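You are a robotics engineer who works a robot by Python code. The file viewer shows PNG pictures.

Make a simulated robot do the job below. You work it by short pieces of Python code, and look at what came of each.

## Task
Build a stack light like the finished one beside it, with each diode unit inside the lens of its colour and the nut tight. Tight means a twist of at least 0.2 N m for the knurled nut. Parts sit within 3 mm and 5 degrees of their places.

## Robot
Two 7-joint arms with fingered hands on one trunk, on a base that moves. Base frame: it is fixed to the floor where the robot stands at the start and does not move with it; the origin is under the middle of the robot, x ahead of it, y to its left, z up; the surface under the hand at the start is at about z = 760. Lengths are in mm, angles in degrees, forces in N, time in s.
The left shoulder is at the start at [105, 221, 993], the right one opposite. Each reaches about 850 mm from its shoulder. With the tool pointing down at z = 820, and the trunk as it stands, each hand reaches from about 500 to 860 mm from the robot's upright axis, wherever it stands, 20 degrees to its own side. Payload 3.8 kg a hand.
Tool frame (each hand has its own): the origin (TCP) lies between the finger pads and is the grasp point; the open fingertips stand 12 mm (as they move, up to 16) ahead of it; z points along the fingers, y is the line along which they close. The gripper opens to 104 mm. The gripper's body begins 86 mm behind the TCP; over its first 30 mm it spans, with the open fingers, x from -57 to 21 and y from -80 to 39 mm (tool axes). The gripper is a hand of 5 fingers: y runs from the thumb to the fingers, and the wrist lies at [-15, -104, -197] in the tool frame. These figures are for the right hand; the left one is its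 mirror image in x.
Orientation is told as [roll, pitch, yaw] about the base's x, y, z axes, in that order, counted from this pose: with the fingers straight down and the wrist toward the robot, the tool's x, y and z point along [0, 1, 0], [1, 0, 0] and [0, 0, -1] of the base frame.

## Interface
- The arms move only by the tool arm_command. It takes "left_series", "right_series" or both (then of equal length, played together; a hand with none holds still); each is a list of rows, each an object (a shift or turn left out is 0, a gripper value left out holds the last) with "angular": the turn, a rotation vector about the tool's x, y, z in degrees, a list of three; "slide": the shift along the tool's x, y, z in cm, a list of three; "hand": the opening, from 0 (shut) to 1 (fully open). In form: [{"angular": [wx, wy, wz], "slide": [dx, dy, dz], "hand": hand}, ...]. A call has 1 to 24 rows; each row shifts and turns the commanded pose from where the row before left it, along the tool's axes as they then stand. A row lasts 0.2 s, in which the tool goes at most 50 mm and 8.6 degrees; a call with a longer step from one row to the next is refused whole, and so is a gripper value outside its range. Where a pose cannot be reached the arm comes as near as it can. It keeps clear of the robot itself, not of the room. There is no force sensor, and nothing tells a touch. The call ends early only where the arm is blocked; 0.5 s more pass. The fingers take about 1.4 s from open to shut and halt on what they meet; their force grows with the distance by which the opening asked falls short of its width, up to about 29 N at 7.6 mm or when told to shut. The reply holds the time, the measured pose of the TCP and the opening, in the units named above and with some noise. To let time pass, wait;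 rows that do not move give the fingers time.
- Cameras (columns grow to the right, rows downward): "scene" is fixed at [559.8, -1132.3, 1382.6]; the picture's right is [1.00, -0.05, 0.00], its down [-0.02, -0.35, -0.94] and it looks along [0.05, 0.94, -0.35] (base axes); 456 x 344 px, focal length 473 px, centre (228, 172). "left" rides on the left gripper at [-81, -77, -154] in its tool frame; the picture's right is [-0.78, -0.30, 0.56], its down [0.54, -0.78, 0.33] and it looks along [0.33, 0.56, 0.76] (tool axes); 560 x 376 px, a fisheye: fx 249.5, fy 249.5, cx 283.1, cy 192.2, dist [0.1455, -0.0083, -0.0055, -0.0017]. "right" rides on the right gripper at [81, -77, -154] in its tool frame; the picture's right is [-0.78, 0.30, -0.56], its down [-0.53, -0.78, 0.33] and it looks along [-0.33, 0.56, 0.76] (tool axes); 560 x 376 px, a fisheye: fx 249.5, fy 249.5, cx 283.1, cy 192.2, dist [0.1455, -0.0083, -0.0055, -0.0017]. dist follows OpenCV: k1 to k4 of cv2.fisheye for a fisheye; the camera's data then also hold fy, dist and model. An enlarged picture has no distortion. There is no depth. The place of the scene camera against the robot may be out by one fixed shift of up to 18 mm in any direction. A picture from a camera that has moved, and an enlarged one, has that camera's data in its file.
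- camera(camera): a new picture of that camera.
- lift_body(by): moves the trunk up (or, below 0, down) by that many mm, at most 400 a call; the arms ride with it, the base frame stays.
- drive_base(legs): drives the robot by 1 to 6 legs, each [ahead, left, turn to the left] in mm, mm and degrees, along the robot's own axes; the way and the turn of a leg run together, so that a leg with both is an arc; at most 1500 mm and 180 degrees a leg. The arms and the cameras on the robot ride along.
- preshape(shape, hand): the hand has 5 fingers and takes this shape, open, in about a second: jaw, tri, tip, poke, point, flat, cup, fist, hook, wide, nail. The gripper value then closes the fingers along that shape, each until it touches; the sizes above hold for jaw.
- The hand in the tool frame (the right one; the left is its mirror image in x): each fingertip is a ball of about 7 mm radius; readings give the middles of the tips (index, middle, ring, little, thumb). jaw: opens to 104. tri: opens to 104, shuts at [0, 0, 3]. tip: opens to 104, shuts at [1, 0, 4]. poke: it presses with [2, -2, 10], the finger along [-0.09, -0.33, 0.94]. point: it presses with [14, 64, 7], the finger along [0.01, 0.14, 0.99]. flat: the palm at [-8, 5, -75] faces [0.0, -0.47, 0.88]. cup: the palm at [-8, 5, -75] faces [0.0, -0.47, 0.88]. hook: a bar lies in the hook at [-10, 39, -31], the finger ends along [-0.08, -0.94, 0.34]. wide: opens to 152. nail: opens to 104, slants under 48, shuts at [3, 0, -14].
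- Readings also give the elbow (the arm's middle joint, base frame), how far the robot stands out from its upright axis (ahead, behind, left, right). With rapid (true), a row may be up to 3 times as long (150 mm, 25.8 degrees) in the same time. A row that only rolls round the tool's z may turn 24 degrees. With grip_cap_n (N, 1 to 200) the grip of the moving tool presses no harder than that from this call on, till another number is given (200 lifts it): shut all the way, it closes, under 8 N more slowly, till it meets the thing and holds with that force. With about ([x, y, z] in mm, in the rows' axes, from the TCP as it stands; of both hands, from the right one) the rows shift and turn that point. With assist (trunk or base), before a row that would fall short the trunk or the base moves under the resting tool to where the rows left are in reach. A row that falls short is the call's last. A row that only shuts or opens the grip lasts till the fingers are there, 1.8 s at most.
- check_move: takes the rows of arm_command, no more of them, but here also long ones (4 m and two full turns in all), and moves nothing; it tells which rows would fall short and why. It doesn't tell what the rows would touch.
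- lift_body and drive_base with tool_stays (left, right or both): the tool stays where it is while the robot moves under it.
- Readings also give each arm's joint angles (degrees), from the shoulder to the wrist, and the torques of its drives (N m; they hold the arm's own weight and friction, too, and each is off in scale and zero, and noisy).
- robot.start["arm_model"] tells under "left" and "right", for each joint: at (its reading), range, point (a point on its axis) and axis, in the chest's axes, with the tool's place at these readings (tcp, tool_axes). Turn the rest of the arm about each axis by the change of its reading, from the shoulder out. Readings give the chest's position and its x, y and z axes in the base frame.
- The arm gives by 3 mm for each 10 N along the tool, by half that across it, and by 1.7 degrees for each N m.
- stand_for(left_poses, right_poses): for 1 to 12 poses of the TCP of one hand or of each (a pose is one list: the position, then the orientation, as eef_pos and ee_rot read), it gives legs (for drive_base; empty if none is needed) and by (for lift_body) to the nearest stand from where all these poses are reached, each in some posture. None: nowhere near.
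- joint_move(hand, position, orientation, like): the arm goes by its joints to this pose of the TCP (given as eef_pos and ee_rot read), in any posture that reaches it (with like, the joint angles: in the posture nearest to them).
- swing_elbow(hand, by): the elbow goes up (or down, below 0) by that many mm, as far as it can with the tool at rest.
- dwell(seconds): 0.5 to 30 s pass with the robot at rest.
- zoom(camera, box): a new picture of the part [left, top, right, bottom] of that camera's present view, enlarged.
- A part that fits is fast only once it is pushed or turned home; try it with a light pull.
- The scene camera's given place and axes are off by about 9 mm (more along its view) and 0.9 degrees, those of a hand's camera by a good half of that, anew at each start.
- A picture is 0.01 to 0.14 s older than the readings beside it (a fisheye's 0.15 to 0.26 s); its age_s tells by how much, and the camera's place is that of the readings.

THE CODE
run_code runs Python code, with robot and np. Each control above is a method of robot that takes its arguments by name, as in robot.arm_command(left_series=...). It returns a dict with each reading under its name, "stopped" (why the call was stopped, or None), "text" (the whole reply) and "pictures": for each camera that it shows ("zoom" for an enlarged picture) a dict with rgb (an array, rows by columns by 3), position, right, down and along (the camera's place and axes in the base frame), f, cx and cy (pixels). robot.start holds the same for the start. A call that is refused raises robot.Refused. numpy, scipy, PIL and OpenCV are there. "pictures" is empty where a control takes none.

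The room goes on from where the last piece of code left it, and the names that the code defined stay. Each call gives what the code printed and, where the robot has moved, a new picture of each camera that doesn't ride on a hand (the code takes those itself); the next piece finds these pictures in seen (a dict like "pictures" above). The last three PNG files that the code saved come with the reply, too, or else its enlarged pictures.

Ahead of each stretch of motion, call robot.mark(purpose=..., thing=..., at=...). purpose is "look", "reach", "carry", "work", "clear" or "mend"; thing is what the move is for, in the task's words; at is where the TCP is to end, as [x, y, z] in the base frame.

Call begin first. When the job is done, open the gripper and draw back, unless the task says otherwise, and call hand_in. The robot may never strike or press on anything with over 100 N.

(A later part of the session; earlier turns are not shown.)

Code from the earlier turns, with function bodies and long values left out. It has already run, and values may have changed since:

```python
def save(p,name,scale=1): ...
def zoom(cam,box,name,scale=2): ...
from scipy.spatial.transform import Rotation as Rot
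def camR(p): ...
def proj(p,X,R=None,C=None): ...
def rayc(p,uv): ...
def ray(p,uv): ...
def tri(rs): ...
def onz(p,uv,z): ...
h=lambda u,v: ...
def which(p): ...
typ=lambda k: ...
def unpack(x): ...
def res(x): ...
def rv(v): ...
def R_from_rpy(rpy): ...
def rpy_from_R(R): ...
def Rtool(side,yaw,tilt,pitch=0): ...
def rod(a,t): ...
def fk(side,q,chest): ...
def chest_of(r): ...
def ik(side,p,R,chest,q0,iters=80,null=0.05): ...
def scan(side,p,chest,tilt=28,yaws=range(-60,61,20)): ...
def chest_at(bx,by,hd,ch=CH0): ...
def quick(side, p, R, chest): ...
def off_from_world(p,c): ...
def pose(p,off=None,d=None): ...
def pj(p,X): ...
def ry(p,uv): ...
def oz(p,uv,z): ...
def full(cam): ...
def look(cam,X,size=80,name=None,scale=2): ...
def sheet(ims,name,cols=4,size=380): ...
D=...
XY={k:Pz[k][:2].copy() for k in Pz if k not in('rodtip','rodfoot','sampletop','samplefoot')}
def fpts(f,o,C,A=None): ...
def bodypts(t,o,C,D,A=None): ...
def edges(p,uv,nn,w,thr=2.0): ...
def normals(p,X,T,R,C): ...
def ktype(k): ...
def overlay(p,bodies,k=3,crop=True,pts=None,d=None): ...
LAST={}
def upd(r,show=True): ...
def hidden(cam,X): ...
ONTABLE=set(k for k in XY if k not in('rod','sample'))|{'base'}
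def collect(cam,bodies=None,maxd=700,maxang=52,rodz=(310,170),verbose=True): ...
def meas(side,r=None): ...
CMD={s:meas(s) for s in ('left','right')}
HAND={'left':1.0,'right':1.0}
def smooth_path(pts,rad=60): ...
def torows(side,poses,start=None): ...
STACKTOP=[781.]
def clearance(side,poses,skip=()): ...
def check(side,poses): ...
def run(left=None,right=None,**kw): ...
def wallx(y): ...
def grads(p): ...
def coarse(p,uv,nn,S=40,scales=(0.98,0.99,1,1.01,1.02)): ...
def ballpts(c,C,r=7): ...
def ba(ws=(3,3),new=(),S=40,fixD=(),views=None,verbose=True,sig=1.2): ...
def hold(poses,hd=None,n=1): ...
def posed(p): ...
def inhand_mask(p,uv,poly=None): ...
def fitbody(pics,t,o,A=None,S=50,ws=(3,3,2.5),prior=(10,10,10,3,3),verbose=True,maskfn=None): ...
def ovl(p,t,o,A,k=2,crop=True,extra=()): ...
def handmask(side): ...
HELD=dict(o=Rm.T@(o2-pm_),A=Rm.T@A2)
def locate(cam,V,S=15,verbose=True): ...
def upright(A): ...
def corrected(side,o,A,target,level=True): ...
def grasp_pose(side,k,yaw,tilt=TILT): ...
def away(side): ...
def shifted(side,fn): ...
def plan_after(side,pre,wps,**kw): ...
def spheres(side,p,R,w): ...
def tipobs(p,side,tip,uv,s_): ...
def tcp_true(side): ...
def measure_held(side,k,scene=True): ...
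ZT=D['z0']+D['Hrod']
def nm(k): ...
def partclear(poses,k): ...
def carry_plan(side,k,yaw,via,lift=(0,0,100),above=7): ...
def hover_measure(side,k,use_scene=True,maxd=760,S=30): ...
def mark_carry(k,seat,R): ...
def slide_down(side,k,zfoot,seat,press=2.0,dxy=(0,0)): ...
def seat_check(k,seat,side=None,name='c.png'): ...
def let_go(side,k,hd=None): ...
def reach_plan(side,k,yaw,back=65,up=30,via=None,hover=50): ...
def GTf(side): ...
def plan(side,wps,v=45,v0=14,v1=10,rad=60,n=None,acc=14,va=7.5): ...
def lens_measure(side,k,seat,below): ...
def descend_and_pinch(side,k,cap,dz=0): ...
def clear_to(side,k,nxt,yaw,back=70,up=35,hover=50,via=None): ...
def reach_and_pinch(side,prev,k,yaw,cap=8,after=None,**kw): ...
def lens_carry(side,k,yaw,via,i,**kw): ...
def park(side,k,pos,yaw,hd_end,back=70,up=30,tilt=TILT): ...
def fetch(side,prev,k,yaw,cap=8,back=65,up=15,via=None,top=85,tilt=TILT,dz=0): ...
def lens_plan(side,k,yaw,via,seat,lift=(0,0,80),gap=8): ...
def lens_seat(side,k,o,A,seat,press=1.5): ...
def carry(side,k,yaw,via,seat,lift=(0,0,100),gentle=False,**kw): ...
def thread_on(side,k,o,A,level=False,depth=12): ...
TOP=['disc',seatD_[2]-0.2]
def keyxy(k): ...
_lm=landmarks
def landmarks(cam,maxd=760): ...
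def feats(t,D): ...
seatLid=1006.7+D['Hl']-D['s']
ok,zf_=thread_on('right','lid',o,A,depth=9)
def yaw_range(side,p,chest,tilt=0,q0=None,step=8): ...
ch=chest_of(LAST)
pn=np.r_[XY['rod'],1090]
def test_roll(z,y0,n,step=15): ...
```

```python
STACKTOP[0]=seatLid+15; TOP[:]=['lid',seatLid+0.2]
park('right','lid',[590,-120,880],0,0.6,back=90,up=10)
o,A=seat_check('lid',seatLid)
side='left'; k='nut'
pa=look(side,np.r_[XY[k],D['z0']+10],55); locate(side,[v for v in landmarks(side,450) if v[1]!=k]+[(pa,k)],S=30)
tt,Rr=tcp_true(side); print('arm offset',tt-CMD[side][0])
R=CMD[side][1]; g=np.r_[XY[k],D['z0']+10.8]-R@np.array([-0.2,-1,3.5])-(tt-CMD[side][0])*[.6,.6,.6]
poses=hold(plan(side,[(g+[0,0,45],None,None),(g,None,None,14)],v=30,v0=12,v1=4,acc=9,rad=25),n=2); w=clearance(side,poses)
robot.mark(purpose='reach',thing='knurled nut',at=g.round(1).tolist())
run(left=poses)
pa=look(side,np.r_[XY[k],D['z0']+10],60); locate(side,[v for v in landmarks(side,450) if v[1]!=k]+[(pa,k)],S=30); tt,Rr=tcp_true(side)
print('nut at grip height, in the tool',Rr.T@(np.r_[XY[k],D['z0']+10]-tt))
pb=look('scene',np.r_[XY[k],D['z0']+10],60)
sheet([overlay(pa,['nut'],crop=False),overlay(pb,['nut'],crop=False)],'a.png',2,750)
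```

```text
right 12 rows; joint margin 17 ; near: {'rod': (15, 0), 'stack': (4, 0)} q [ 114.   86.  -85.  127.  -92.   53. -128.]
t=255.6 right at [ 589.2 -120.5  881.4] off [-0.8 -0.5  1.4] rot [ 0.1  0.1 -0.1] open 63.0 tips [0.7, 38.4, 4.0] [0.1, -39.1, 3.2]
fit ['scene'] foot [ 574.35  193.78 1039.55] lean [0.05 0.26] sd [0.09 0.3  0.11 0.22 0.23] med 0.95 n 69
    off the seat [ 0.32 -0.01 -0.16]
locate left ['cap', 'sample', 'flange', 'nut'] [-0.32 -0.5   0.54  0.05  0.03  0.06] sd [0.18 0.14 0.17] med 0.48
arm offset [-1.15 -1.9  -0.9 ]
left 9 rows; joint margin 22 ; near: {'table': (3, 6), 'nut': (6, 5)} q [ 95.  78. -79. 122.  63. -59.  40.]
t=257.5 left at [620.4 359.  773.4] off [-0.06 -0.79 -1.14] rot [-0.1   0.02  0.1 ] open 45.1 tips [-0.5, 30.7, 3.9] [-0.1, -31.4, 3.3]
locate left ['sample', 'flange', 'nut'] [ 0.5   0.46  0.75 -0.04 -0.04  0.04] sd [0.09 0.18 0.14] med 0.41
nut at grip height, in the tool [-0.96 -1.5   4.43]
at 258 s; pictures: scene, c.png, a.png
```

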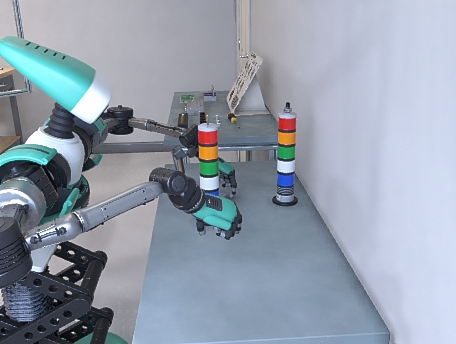

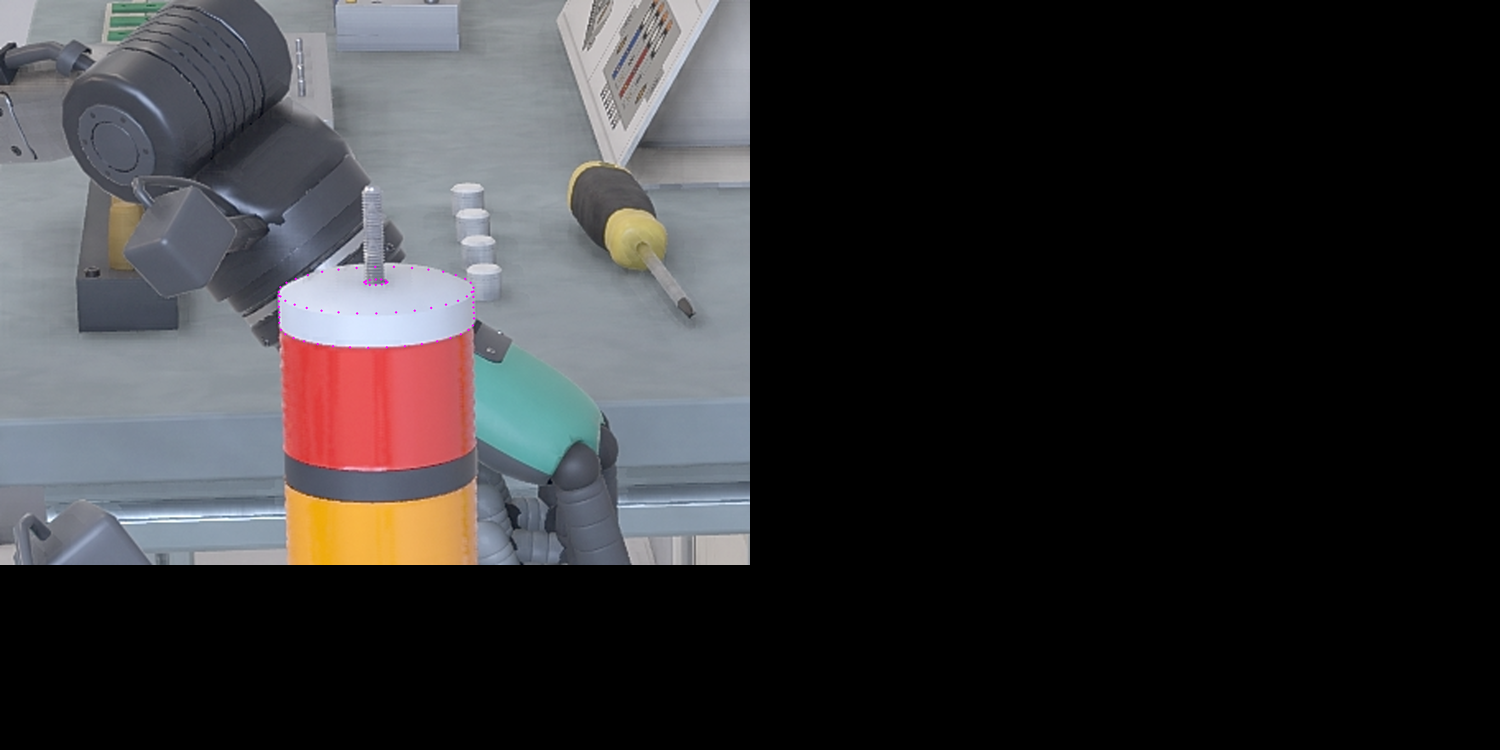

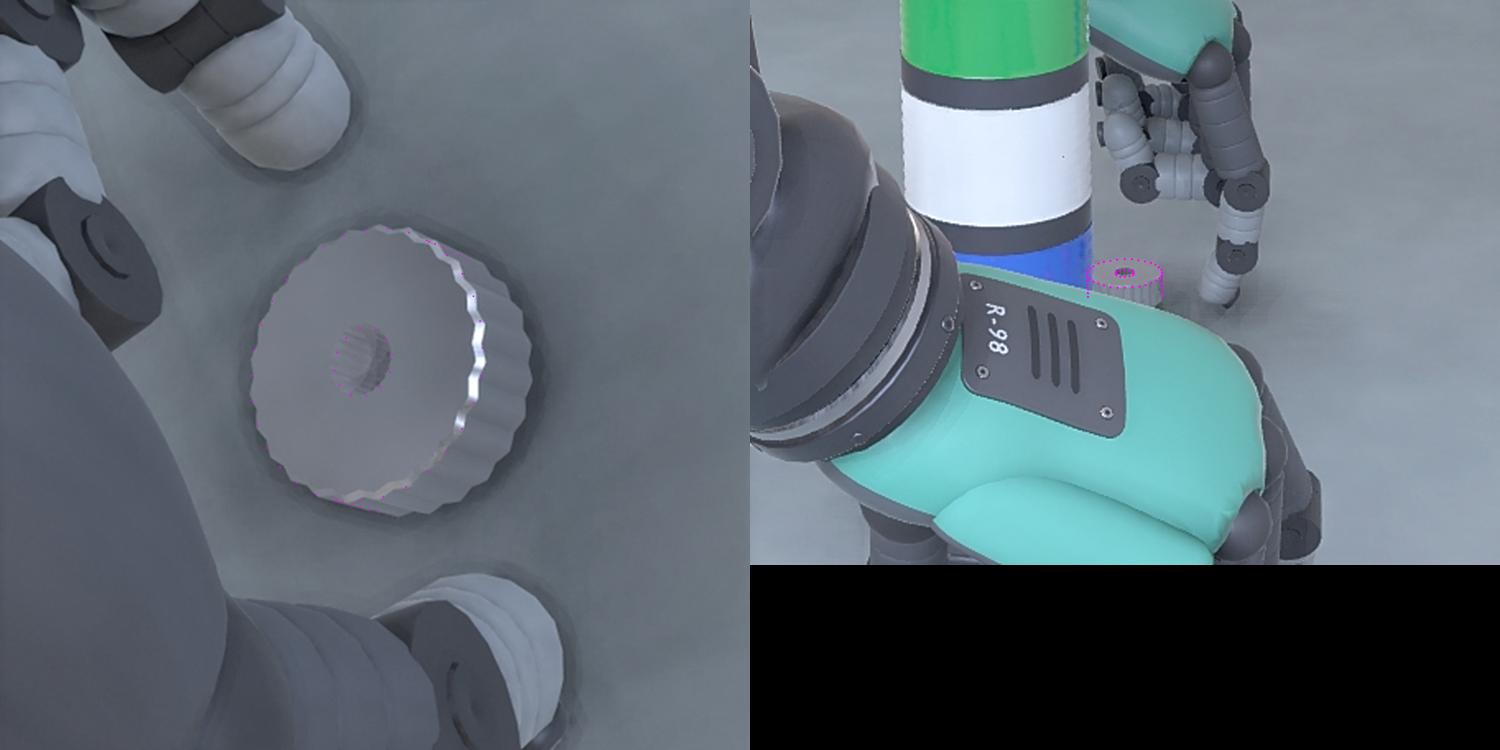

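```python
_f4=feats
def feats(t,D):
    if t=='nut': return [('c',D['Rn'],D['Hn']),('h',D['rhn'],D['Hn']),('s',D['Rn']+.1,D['Hn']-D['tn']+1,D['Hn']-1),('n',D['Rn']+.1,D['Hn']-D['tn'])]
    return _f4(t,D)
p,R=CMD['left']; q=p+R@[-0.6,0,0.6]
run(left=[(q,R,HAND['left']),(q,R,0.0),(q,R,0.0)],grip_cap_n=8); ONTABLE.discard('nut')
o,A=measure_held('left','nut')
```

```text
t=259.6 left at [619.9 358.8 773.3] off [-0.45 -0.4  -0.64] rot [-0.1   0.02  0.1 ] open 19.3 tips [0.1, 15.4, 4.1] [-0.3, -19.8, 3.0]
fit ['left'] foot [616.72 357.91 759.37] lean [1.45 0.22] sd [0.22 0.14 0.3  0.4  0.43] med 0.85 n 46
grip point in the tool [-0.11 -1.92  4.18] moved by [-2.02 -0.72]
at 260 s; pictures: scene, a.png
```

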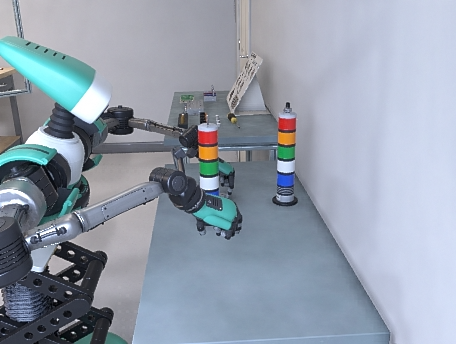

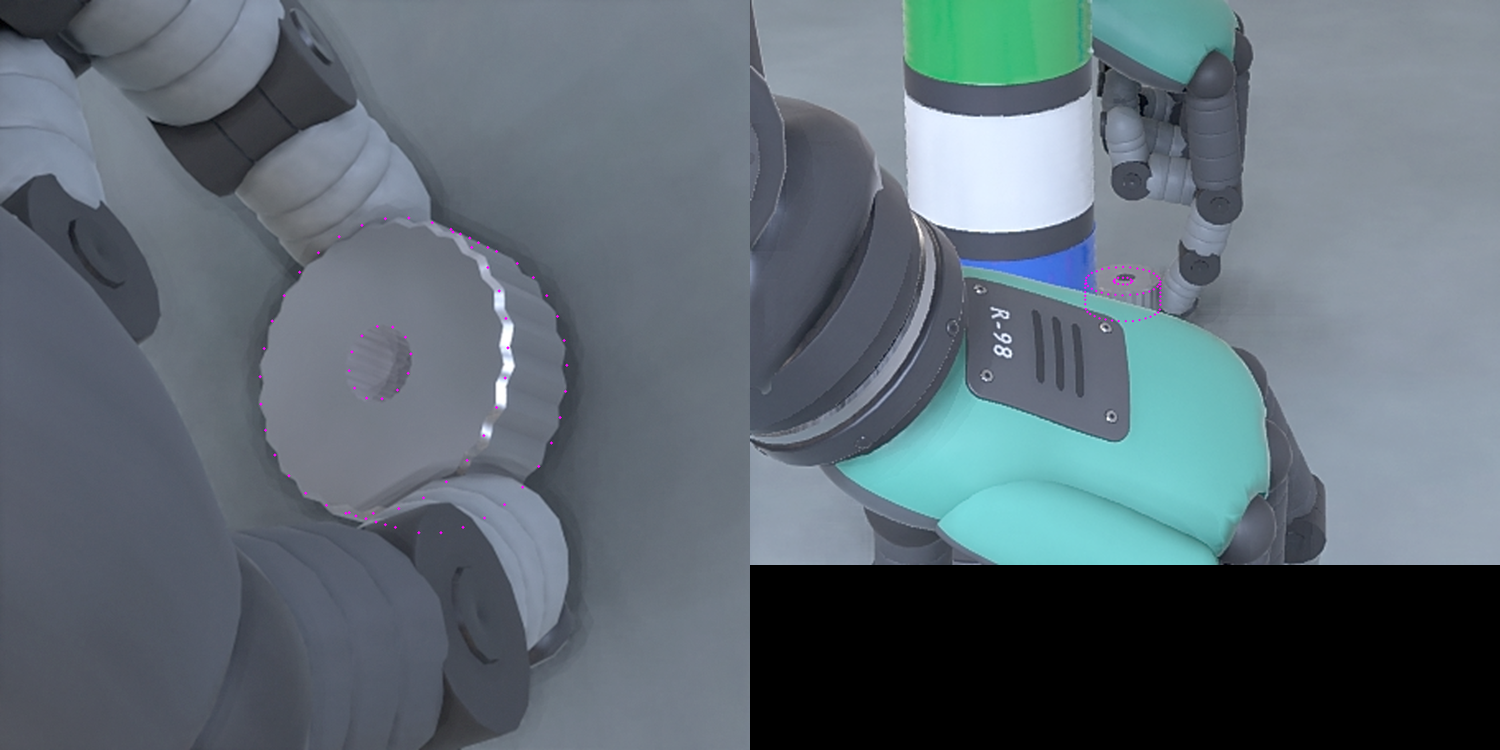

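```python
HELD['A']=CMD['left'][1].T@np.eye(3)
Rh=Rtool('left',58,0); hv=np.r_[XY['rod'],ZT+6]-Rh@HELD['o']; p0=CMD['left'][0]
poses=hold(plan('left',[(p0+[0,0,130],CMD['left'][1],None),(hv+[25,90,16],Rtool('left',30,0),None),(hv,Rh,None)],rad=[70,90],v1=6,va=8),n=2)
w=clearance('left',poses); partclear(poses,'nut'); check('left',poses)
print(np.array([p+R@HELD['o']-np.r_[XY['rod'],ZT] for p,R,_ in poses])[-9:])
```

```text
left 16 rows; joint margin 0 ; near: {'table': (17, 0), 'rod': (9, 12), 'stack': (36, 15)} q [ 165.   20. -107.   86.  106. -115.  110.]
part near {'rod': 6.0}
every row is in reach
left fingertips at the last pose, as now bent (base frame): [[583.0, 208.0, 1098.0], [566.0, 198.0, 1156.0], [550.0, 203.0, 1164.0], [541.0, 208.0, 1169.0], [565.0, 178.0, 1099.0]]
[[ 30.15 112.63 -44.58]
 [ 24.41  91.34 -14.48]
 [ 18.9   70.91   0.09]
 [ 13.47  50.6    7.02]
 [  7.8   29.31   9.11]
 [  2.48   9.35   7.52]
 [  0.     0.     6.  ]
 [  0.     0.     6.  ]
 [  0.     0.     6.  ]]
at 260 s; pictures: scene
```

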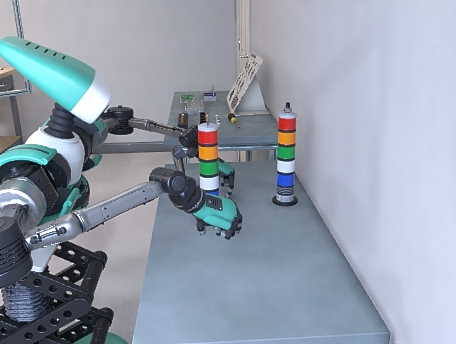

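```python
def landmarks(cam,maxd=760):
    V=_lm(cam,maxd); R,C=pose(full(cam)); X=np.r_[XY['rod'],TOP[1]+14]; v=R@(X-C)
    if v[2]/np.linalg.norm(v)>0.7:
        p=look(cam,X,90)
        if p is not None: V.append((p,'top'))
    return V
TOP[:]=['lid',1039.6]
Y0=52
Rh=Rtool('left',Y0,0); hv=np.r_[XY['rod'],ZT+6]-Rh@HELD['o']
poses=hold(plan('left',[(p0+[0,0,130],CMD['left'][1],None),(hv+[25,90,24],Rtool('left',25,0),None),(hv,Rh,None)],rad=[70,90],v1=6,va=8),n=2)
w=clearance('left',poses); partclear(poses,'nut'); assert check('left',poses)['text'].startswith('every row')
mark_carry('nut',ZT,Rh)
r=run(left=poses); print(r['text'])
save(full('left'),'l.png',2)
o,A,pa,pb=hover_measure('left','nut')
```

```text
left 16 rows; joint margin 0 ; near: {'table': (17, 0), 'rod': (10, 12), 'stack': (36, 15)} q [ 162.   23. -102.   89.  102. -115.  106.]
part near {'rod': 6.0}
every row is in reach
left fingertips at the last pose, as now bent (base frame): [[585.0, 207.0, 1098.0], [567.0, 198.0, 1156.0], [552.0, 205.0, 1164.0], [542.0, 211.0, 1169.0], [563.0, 179.0, 1099.0]]
t=263.2 left at [ 576.1  195.3 1102.7] off [ 0.96 -0.06  0.74] rot [-0.2 -0.1  0.3] open 19.5 tips [0.1, 15.4, 4.1] [-0.3, -19.8, 3.0]
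time_s: 263.2
left_eef_pos: [576.1, 195.3, 1102.7]
left_ee_rot: [-0.2, 0.1, 52.3]
left_opening: 19.5
left_shape: tip
left_fingertips: [[0.1, 15.4, 4.1], [7.8, -2.0, -57.8], [24.8, -5.0, -65.1], [37.0, -5.0, -69.8], [-0.3, -19.8, 3.0]]
left_joint angles: [161.4, 22.9, -101.3, 88.6, 101.3, -115.6, 106.1]
left_joint torques: [11.18, 0.77, 5.0, -4.14, -0.75, -0.05, 0.11]
left_elbow: [350.4, 401.4, 1213.6]
right_eef_pos: [590.1, -121.1, 882.1]
right_ee_rot: [28.1, 0.1, 0.0]
right_opening: 63.0
right_shape: tip
right_fingertips: [[0.7, 38.4, 4.0], [-9.4, -4.2, -46.6], [-24.2, -7.2, -54.5], [-35.7, -8.1, -61.8], [0.1, -39.1, 3.2]]
right_joint angles: [129.7, 86.6, -101.1, 126.7, -90.8, 52.0, -127.9]
right_joint torques: [8.45, -2.98, 7.63, -0.79, -0.24, -0.92, 0.01]
right_elbow: [221.1, -415.5, 1005.1]
left joints allow a turn about the tool's z of: [180.0, -10.0]
trunk travel left (down, up): [-96.0, 361.0]
robot x, y, heading: [70.3, 98.5, -0.0]
stands out: [576.0, 379.0, 377.0, 578.0]
chest position: [137.0, 95.5, 1009.1]
chest axes: [[0.9435, -0.0012, -0.3314], [0.0013, 1.0, 0.0003], [0.3314, -0.0007, 0.9435]]
locate left ['sample', 'sample', 'flange', 'top'] [-0.6   0.13 -0.86  0.01  0.01 -0.12] sd [0.17 0.13 0.15] med 0.31
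fit ['left'] foot [ 574.61  196.53 1086.22] lean [-0.07 -0.42] sd [0.12 0.33 0.4  0.46 0.6 ] med 0.96 n 40
fit ['left', 'scene'] foot [ 574.76  193.87 1089.51] lean [-0.17  0.85] sd [0.09 0.09 0.07 0.26 0.43] med 0.7 n 83
    off the rod: hand camera [0.58 2.73 3.94] both [0.73 0.08 7.23]
at 263 s; pictures: scene, l.png, a.png
```

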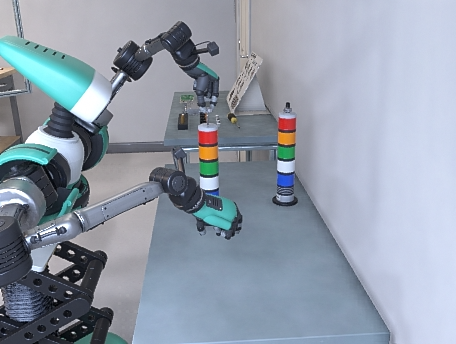

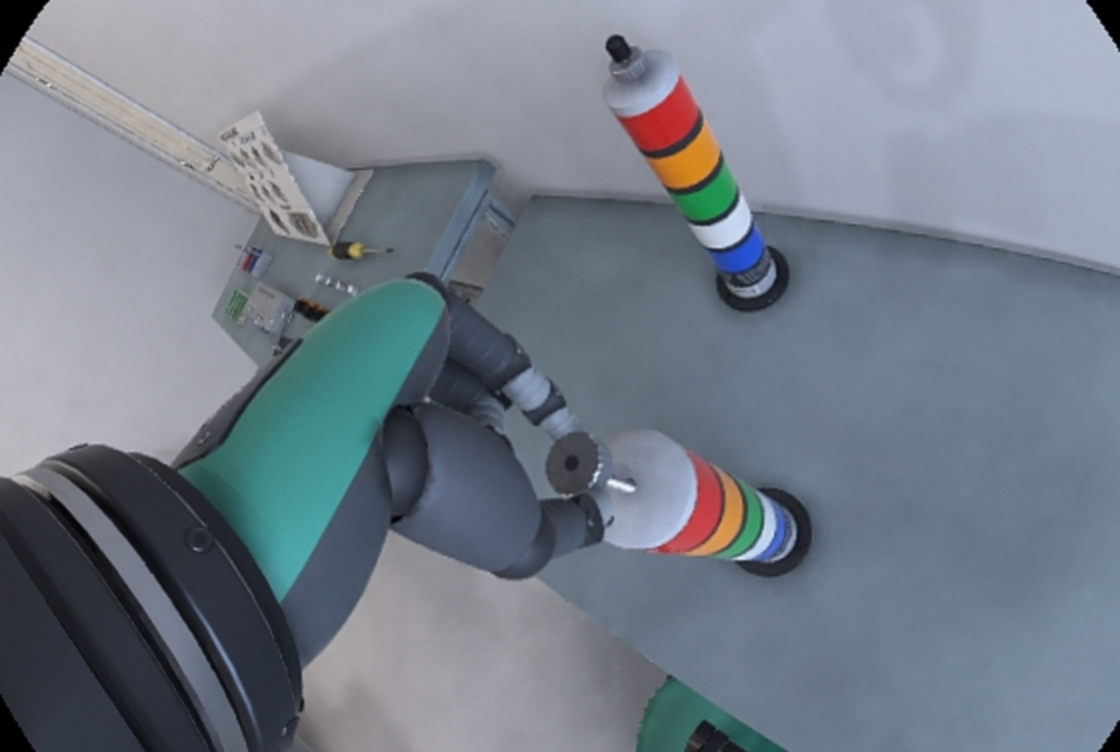

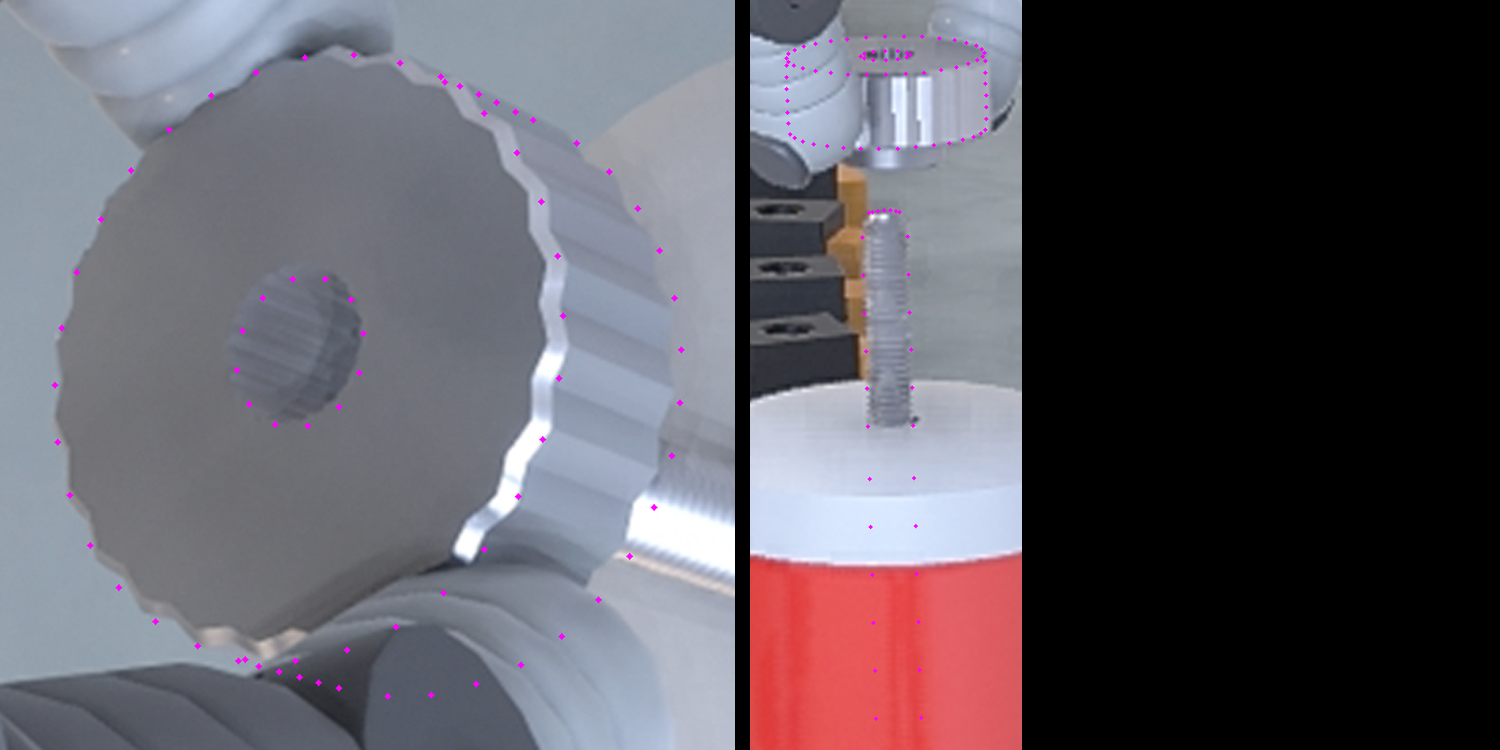

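```python
NUT=[('h',3.2,D['Hn'])]*3+[('c',12.3,D['Hn']-.3)]
NUTS=[('h',3.2,D['Hn']),('c',12.5,D['Hn']),('n',12.6,4.0),('s',12.7,5,12),('n',6.3,0)]
mk=handmask('left')
o1,A1=fitbody([pa],NUT,o,None,maskfn=mk,S=25,prior=(5,5,0.05,.3,.3),ws=(4,3,3))
o2,A2=fitbody([pb],NUTS,o1,None,maskfn=mk,S=8,prior=(5,0.05,5,1,1))
o3,A3=fitbody([pa],NUT,o2,None,maskfn=mk,S=25,prior=(5,5,0.05,.3,.3),ws=(4,3,3))
for x in (o1,o2,o3): print(x-np.r_[XY['rod'],ZT])
pz=look('left',np.r_[XY['rod'],ZT],75)
sheet([ovl(pz,NUT,o3,A3,crop=False,extra=['rod','top']),ovl(pb,NUTS,o2,A2,6)],'a.png',2,850)
```

```text
fit ['left'] foot [ 574.91  194.57 1089.51] lean [ 0.03 -0.22] sd [0.07 0.07 0.05 0.24 0.27] med 0.52 n 55
fit ['scene'] foot [ 575.29  194.57 1089.39] lean [-0.06  0.52] sd [0.14 0.05 0.06 0.38 0.51] med 0.6 n 61
fit ['left'] foot [ 574.89  194.66 1089.4 ] lean [ 0.03 -0.24] sd [0.07 0.07 0.05 0.24 0.27] med 0.48 n 55
[0.88 0.78 7.24]
[1.26 0.78 7.11]
[0.86 0.86 7.12]
at 263 s; pictures: a.png
```

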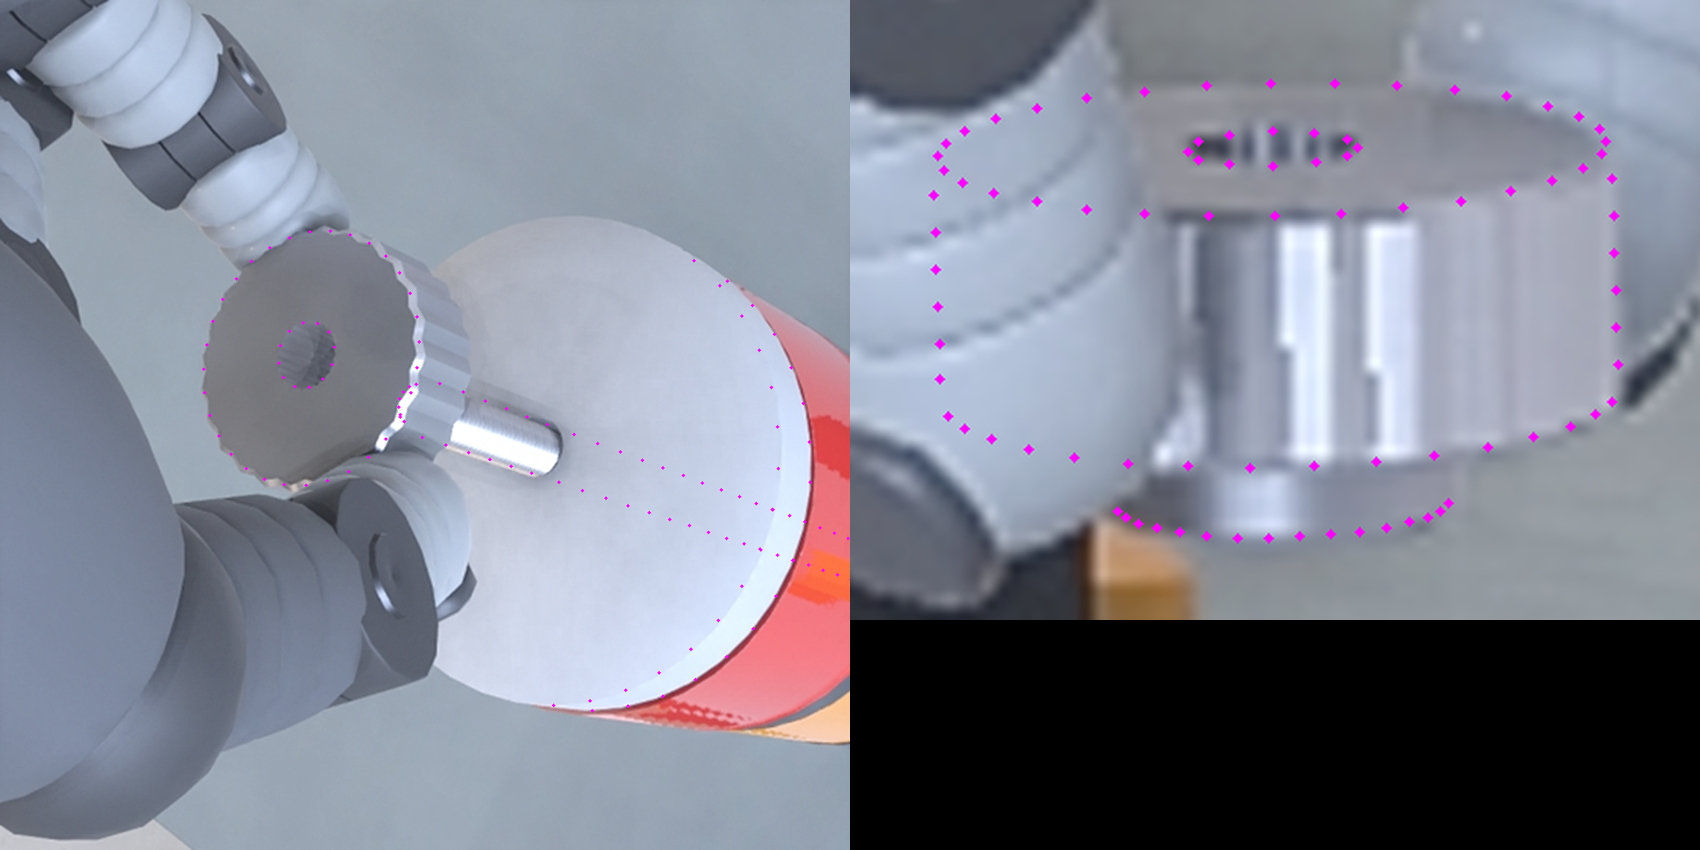

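```python
o_=np.r_[XY['rod']+[1.0,0.75],ZT+7.1]
tt,Rr=tcp_true('left'); HELD['o']=Rr.T@(o_-tt); print('nut foot in the tool',HELD['o'])
pt,Rt=corrected('left',o_,np.eye(3),np.r_[XY['rod'],ZT+3],level=False)
run(left=[(pt+[0,0,1],Rt,0.0)]+[(pt-[0,0,z],Rt,0.0) for z in (1,2.7,4.2,5.5,5.5,5.5)]); ZF=ZT-2.5; print(LAST['left_joint torques'])
def nut_look(zguess,name='a.png',hand=True):
    pb=look('scene',np.r_[XY['rod'],zguess+5],60)
    o2,A2=fitbody([pb],NUTS,np.r_[XY['rod'],zguess],None,maskfn=handmask('left'),S=14,prior=(2,0.05,10,2,2),verbose=False)
    print('nut foot vs tip',o2-np.r_[XY['rod'],ZT],'lean',np.degrees(A2[:2,2]))
    im=ovl(pb,NUTS,o2,A2,3,crop=False)[3*100:3*250,3*140:3*320]; ims=[im]
    if hand: ims.append(look('left',np.r_[XY['rod'],zguess+8],70)['rgb'])
    sheet(ims,name,2,750); return o2,A2
o,A=nut_look(ZT-1)
```

```text
nut foot in the tool [-0.49 -1.53 12.87]
t=264.7 left at [ 574.5  194.4 1093.4] off [ 0.36 -0.21  1.04] rot [-0.06 -0.08  0.1 ] open 19.5 tips [0.1, 15.4, 4.1] [-0.3, -19.8, 3.0]
[11.75, 0.7, 5.03, -4.39, -0.66, -0.08, 0.15]
nut foot vs tip [ 0.38 -0.   -2.53] lean [-0.12  0.72]
at 265 s; pictures: scene, a.png
```

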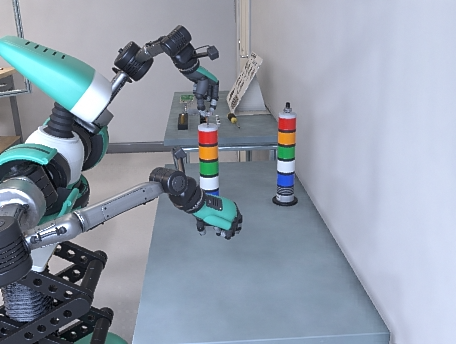

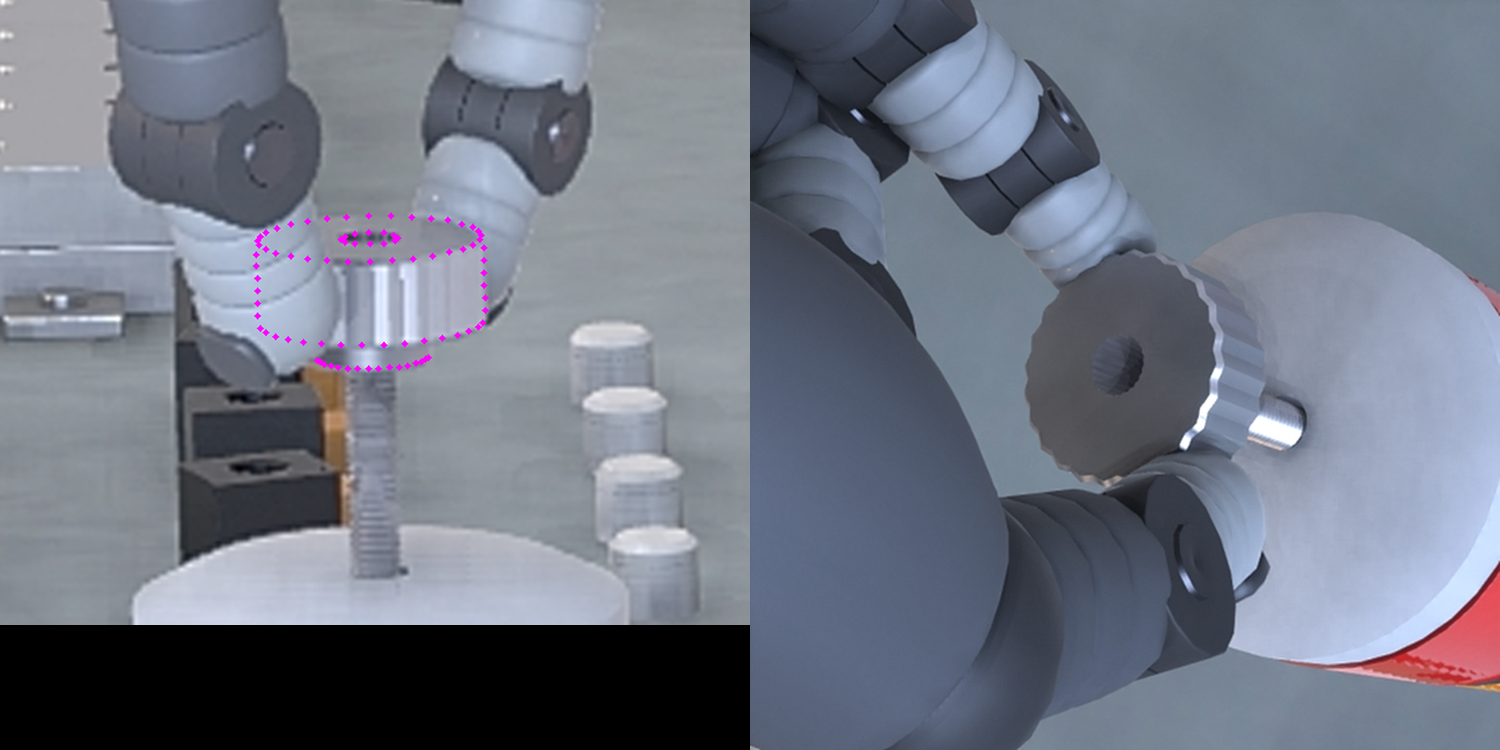

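```python
p,R=CMD['left']; run(left=[(p-[0,0,z],R,0.0) for z in (1.5,3,3,3)]); ZF-=3; print(LAST['left_joint torques'])
o,A=nut_look(ZT-4)
```

```text
t=265.6 left at [ 573.5  194.6 1088.3] off [-0.64 -0.01 -1.06] rot [-0.06 -0.08  0.1 ] open 19.5 tips [0.1, 15.4, 4.1] [-0.3, -19.8, 3.0]
[12.26, 0.73, 4.86, -4.45, -0.67, -0.07, 0.13]
nut foot vs tip [ 0.09 -0.   -5.83] lean [0.44 0.74]
at 266 s; pictures: scene, a.png
```

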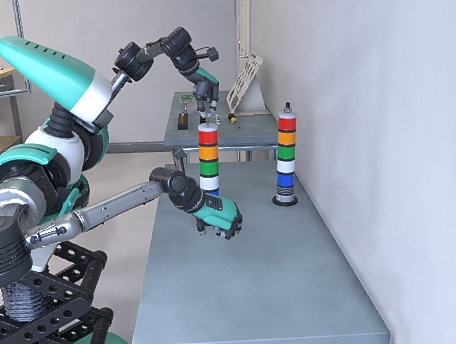

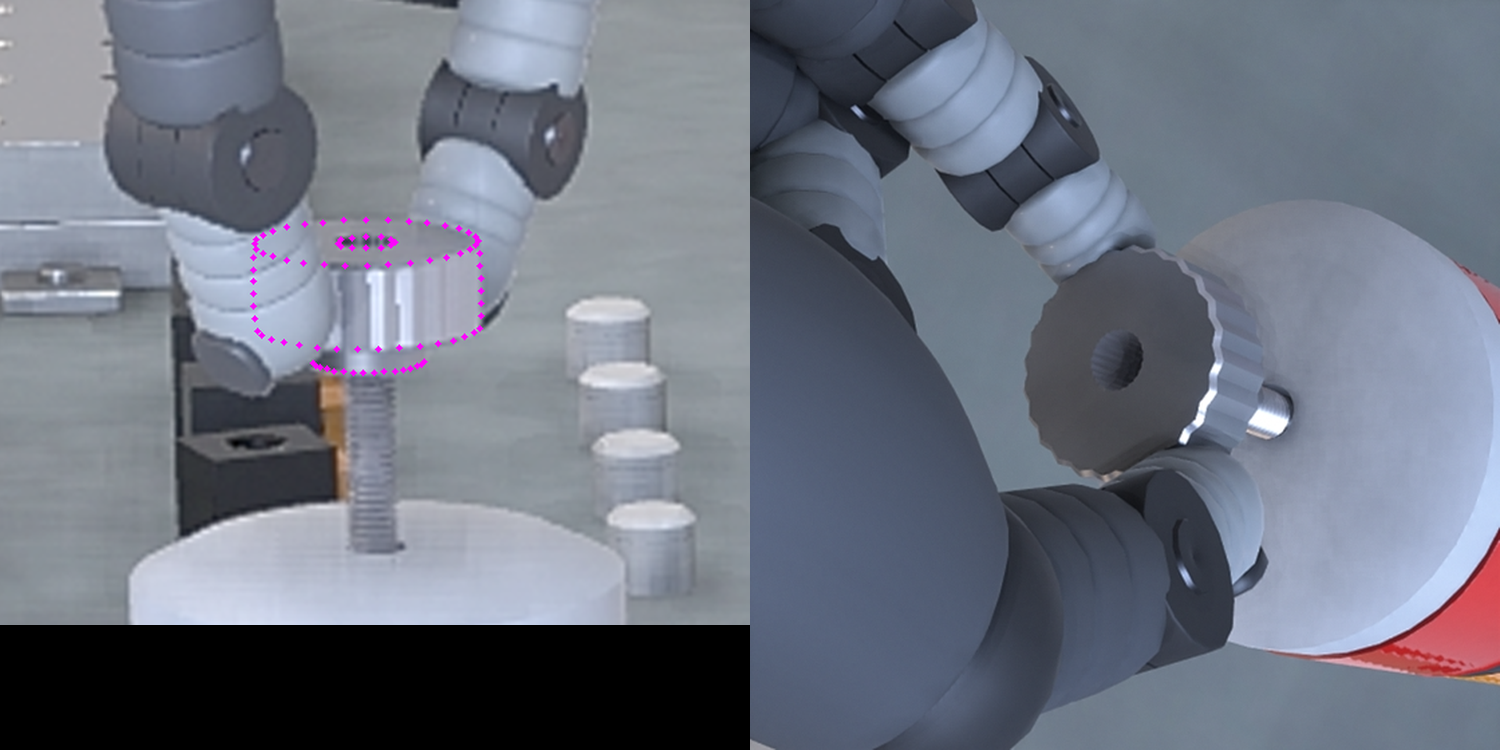

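```python
for i in range(5):
    d=min(4.5,ZF-(1054.8+0.5))
    if d<0.5: break
    p,R=CMD['left']; run(left=[(p-[0,0,z],R,0.0) for z in (d/2,d,d)]); ZF-=d; print('asked',round(ZF-ZT,1),LAST['left_joint torques'])
    o,A=nut_look(ZF+0.7)
    if o[2]-ZF>1.0: break
```

```text
t=266.4 left at [ 575.1  195.4 1083.8] off [ 0.96  0.79 -1.06] rot [-0.06 -0.08  0.1 ] open 19.5 tips [0.1, 15.4, 4.1] [-0.3, -19.8, 3.0]
asked -10.0 [11.7, 0.85, 4.97, -4.2, -0.73, 0.01, 0.17]
nut foot vs tip [  0.56  -0.   -10.22] lean [-0.2   0.62]
t=267.1 left at [ 574.8  194.4 1080.3] off [ 0.66 -0.21 -0.06] rot [-0.06 -0.08  0.1 ] open 19.4 tips [0.1, 15.4, 4.1] [-0.3, -19.8, 3.0]
asked -14.5 [11.54, 0.99, 5.14, -3.87, -0.69, -0.03, 0.13]
nut foot vs tip [  0.46  -0.   -15.32] lean [-1.41  0.53]
t=267.9 left at [ 573.8  194.3 1075.7] off [-0.34 -0.31 -0.16] rot [-0.06 -0.08  0.1 ] open 20.4 tips [0.1, 15.4, 4.1] [-1.2, -20.3, 2.8]
asked -19.0 [11.3, 0.82, 4.86, -4.0, -0.7, 0.07, 0.2]
nut foot vs tip [  0.39   0.   -19.11] lean [-0.96  0.59]
t=268.8 left at [ 573.9  194.6 1070.5] off [-0.24 -0.01 -0.86] rot [-0.06 -0.08  0.1 ] open 20.8 tips [0.1, 15.4, 4.1] [-1.2, -20.3, 2.8]
asked -23.5 [11.25, -0.32, 5.29, -4.46, -0.62, 0.38, 0.23]
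nut foot vs tip [  0.2    0.   -23.41] lean [-1.57 -0.74]
t=269.5 left at [ 574.6  194.6 1071.7] off [ 0.46 -0.01  3.82] rot [-0.17 -0.38  0.1 ] open 21.0 tips [0.1, 15.4, 4.1] [-1.2, -20.3, 2.8]
asked -27.0 [9.15, -0.15, 4.21, -3.1, 0.03, 0.28, 0.08]
nut foot vs tip [  0.21  -0.   -23.35] lean [-1.49 -0.7 ]
at 270 s; pictures: scene, a.png
```

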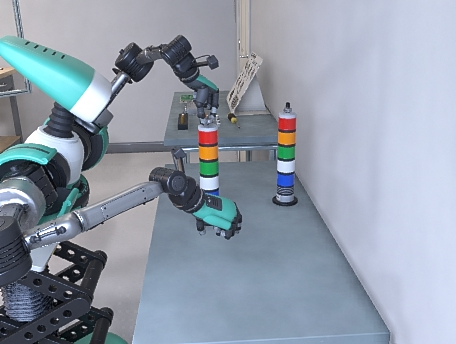

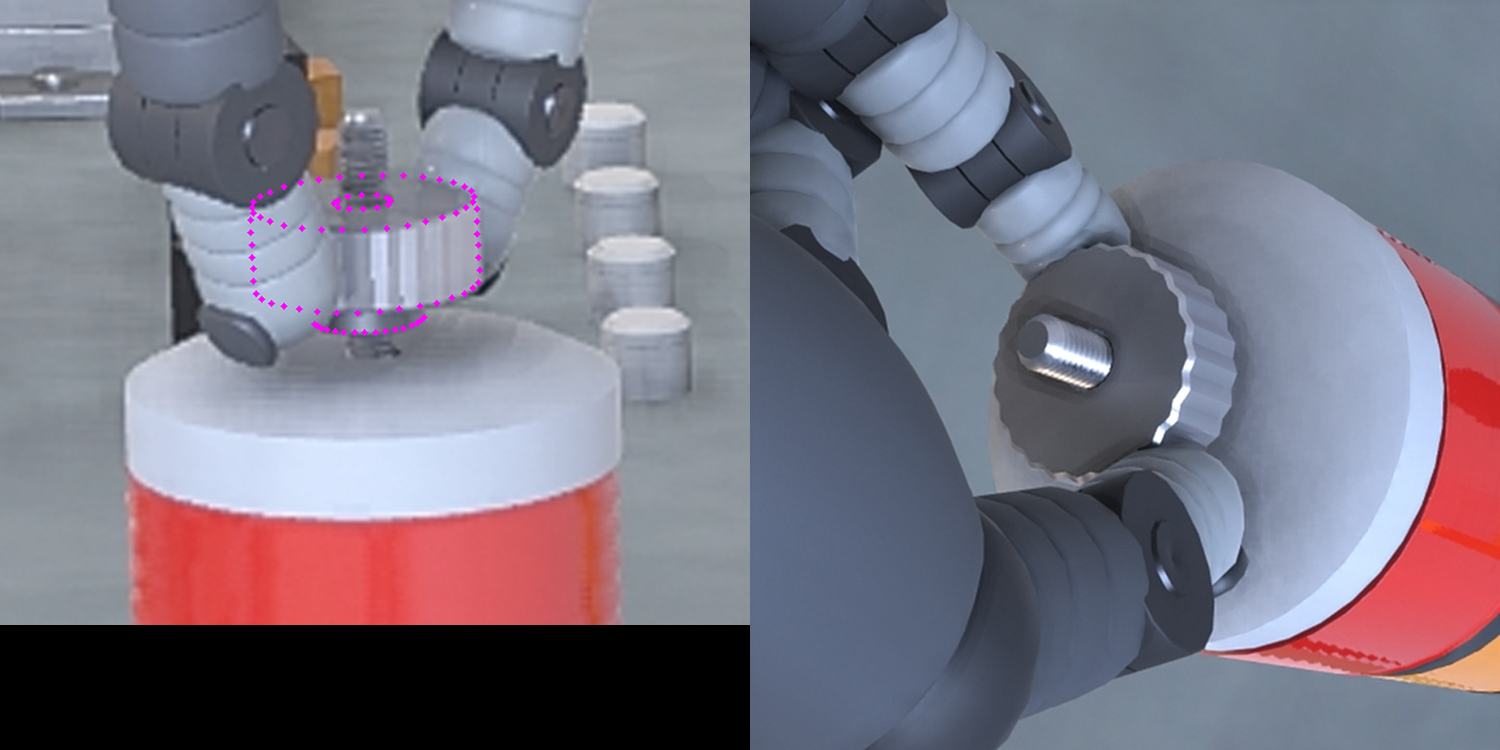

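```python
def ease(total,mx=18):
    a=abs(total); n=int(np.ceil(a/mx))+2; w=np.ones(n); w[0]=w[-1]=0.35; w[1]=w[-2]=0.75
    while a/w.sum()>mx: w=np.r_[w[:2],1,w[2:]]
    return list(np.sign(total)*a*w/w.sum())
def rows_run(side,rows,c,**kw):
    """rows about the point c of the tool; keeps the commanded pose"""
    r=upd(robot.arm_command(**{side+'_series':rows},about=list(map(float,c)),**kw)); p,R=CMD[side]; c=np.array(c,float)
    for row in rows:
        P=p+R@c+R@(np.array(row.get('slide',[0,0,0]))*10); R=R@rv(row.get('angular',[0,0,0])); p=P-R@c
        if 'hand' in row: HAND[side]=row['hand']
    CMD[side]=(p,R); m,M=meas(side)
    print(f"t={r['time_s']} at {m} off {m-p} rot {np.degrees(Rot.from_matrix(M@R.T).as_rotvec())} yaw {r[side+'_ee_rot'][2]} open {r[side+'_opening']} tips {r[side+'_fingertips'][0]} {r[side+'_fingertips'][4]} torques {r[side+'_joint torques']}")
    if r.get('stopped'): print(r['text']); raise RuntimeError('stopped')
    return r
CN=[-0.5,-1.6,0]
rows=[{'slide':[0,0,-0.24]}]+[{'angular':[0,0,float(a)]} for a in ease(175,15)]; print(len(rows))
rr=robot.check_move(left_series=rows,about=CN); print(rr['text'])
assert rr['text'].startswith('every row')
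robot.mark(purpose='work',thing='knurled nut',at=CMD['left'][0].round(1).tolist())
r=rows_run('left',rows,CN); ZF+=2.4; print(r['text'])
o,A=nut_look(ZT-24)
```

```text
15
every row is in reach
left fingertips at the last pose, as now bent (base frame): [[565.0, 178.0, 1067.0], [581.0, 188.0, 1129.0], [597.0, 182.0, 1137.0], [608.0, 176.0, 1141.0], [584.0, 208.0, 1068.0]]
t=272.9 at [ 573.8  191.4 1070.6] off [ 0.7  -0.03  0.32] rot [-0.31  0.08  0.1 ] yaw -122.9 open 19.4 tips [0.1, 15.4, 4.1] [-0.4, -19.7, 3.9] torques [15.7, -0.52, 5.99, -0.49, 0.39, 0.73, 0.04]
time_s: 272.9
left_eef_pos: [573.8, 191.4, 1070.6]
left_ee_rot: [0.1, -0.3, -122.9]
left_opening: 19.4
left_shape: tip
left_fingertips: [[0.1, 15.4, 4.1], [7.6, -2.2, -59.4], [25.0, -4.8, -66.0], [37.0, -5.0, -69.8], [-0.4, -19.7, 3.9]]
left_joint angles: [126.8, 30.4, -70.0, 69.5, 134.6, -109.1, -61.8]
left_joint torques: [15.7, -0.52, 5.99, -0.49, 0.39, 0.73, 0.04]
left_elbow: [422.8, 442.4, 1088.0]
right_eef_pos: [589.9, -120.9, 882.1]
right_ee_rot: [28.1, 0.1, 0.0]
right_opening: 63.0
right_shape: tip
right_fingertips: [[0.7, 38.4, 4.0], [-9.4, -4.2, -46.6], [-24.2, -7.2, -54.5], [-35.7, -8.1, -61.8], [0.1, -39.1, 3.2]]
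right_joint angles: [129.1, 86.5, -101.6, 126.5, -91.2, 51.4, -127.9]
right_joint torques: [8.78, -3.03, 7.82, -0.71, -0.2, -0.92, -0.02]
right_elbow: [214.5, -414.7, 1012.0]
left joints allow a turn about the tool's z of: [10.0, -200.0]
trunk travel left (down, up): [-96.0, 361.0]
robot x, y, heading: [70.2, 98.5, -0.0]
stands out: [633.0, 379.0, 421.0, 578.0]
chest position: [134.3, 96.1, 1012.9]
chest axes: [[0.9454, -0.0011, -0.3258], [0.0012, 1.0, 0.0001], [0.3258, -0.0005, 0.9454]]
nut foot vs tip [ -0.16  -0.   -23.82] lean [-0.76 -0.6 ]
at 273 s; pictures: scene, a.png
```

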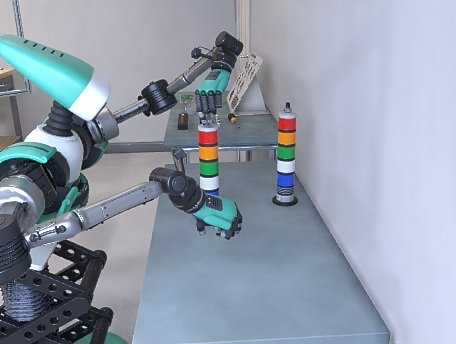

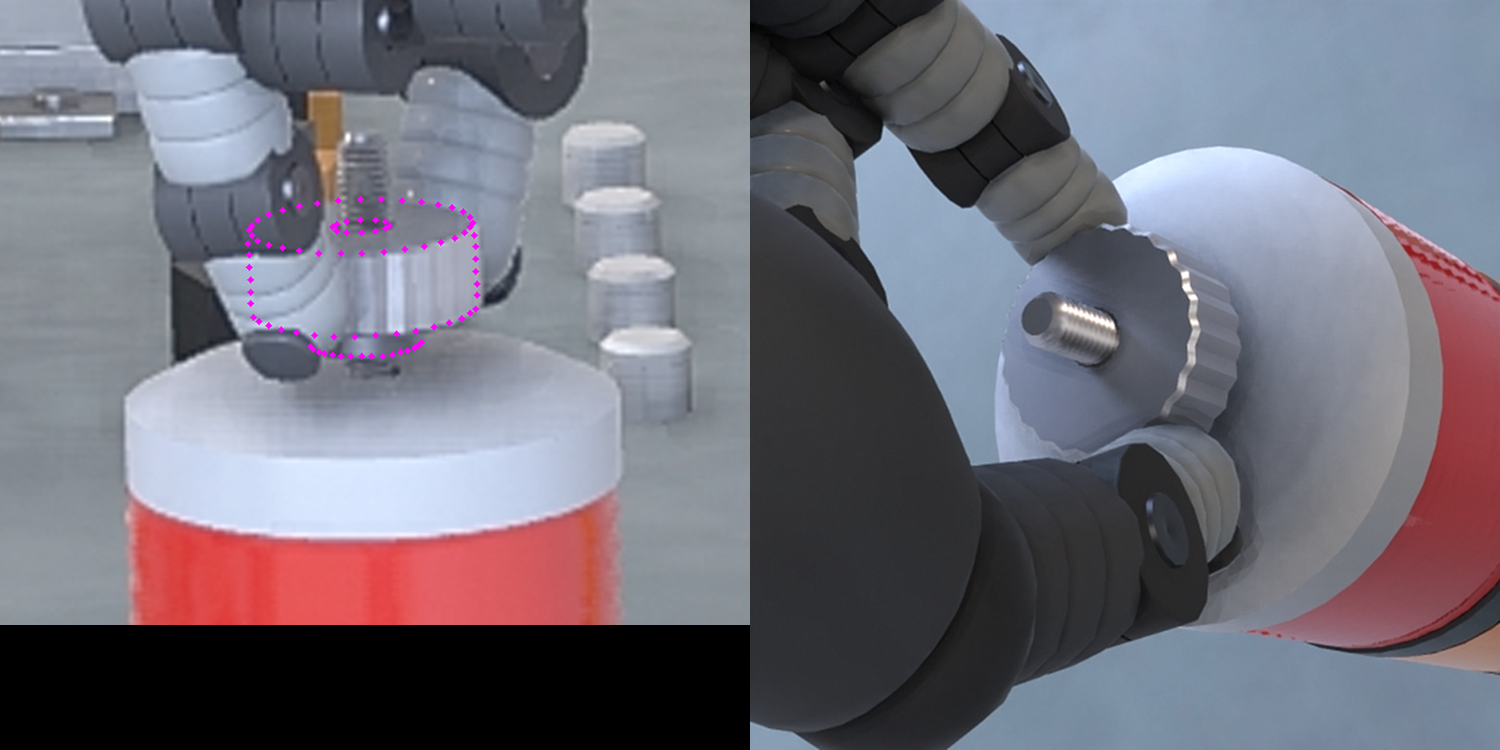

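```python
def cycle(back=183,fwd=183,dz=0.5,cap=8,mx=21,opn=0.42):
    b=ease(-back,mx); f=ease(fwd,mx)
    rows=[{'hand':opn}]+[{'angular':[0,0,float(a)]} for a in b]
    r=rows_run('left',rows+[{'hand':0.0}],CN,grip_cap_n=cap)
    rows=[{'angular':[0,0,float(a)],'slide':[0,0,float(dz/10*a/fwd)]} for a in f]
    r=rows_run('left',rows,CN,grip_cap_n=cap)
    return r
print(len(ease(183,21)), np.round(ease(183,21),1))
robot.mark(purpose='work',thing='knurled nut',at=CMD['left'][0].round(1).tolist())
cycle(back=180,fwd=180,dz=0.3)
o2,A2=nut_look(ZT-24.3)
```

```text
11 [ 7.  14.9 19.9 19.9 19.9 19.9 19.9 19.9 19.9 14.9  7. ]
t=278.4 at [ 574.2  194.4 1070.6] off [ 0.2  -0.26  0.32] rot [-0.19 -0.11  0.4 ] yaw 57.4 open 19.1 tips [-0.8, 15.0, 3.9] [-0.4, -19.7, 3.9] torques [12.13, 0.93, 4.97, -4.26, -0.75, -0.05, 0.16]
t=281.2 at [ 572.5  192.  1072.1] off [-0.6   0.57  2.12] rot [-0.72 -0.01  0.1 ] yaw -122.9 open 18.5 tips [-1.4, 15.0, 3.7] [-1.7, -20.9, 2.9] torques [15.54, -0.99, 5.83, -0.3, 0.58, 0.45, 0.19]
nut foot vs tip [  0.38   0.   -24.53] lean [-2.39 -0.28]
at 281 s; pictures: scene, a.png
```

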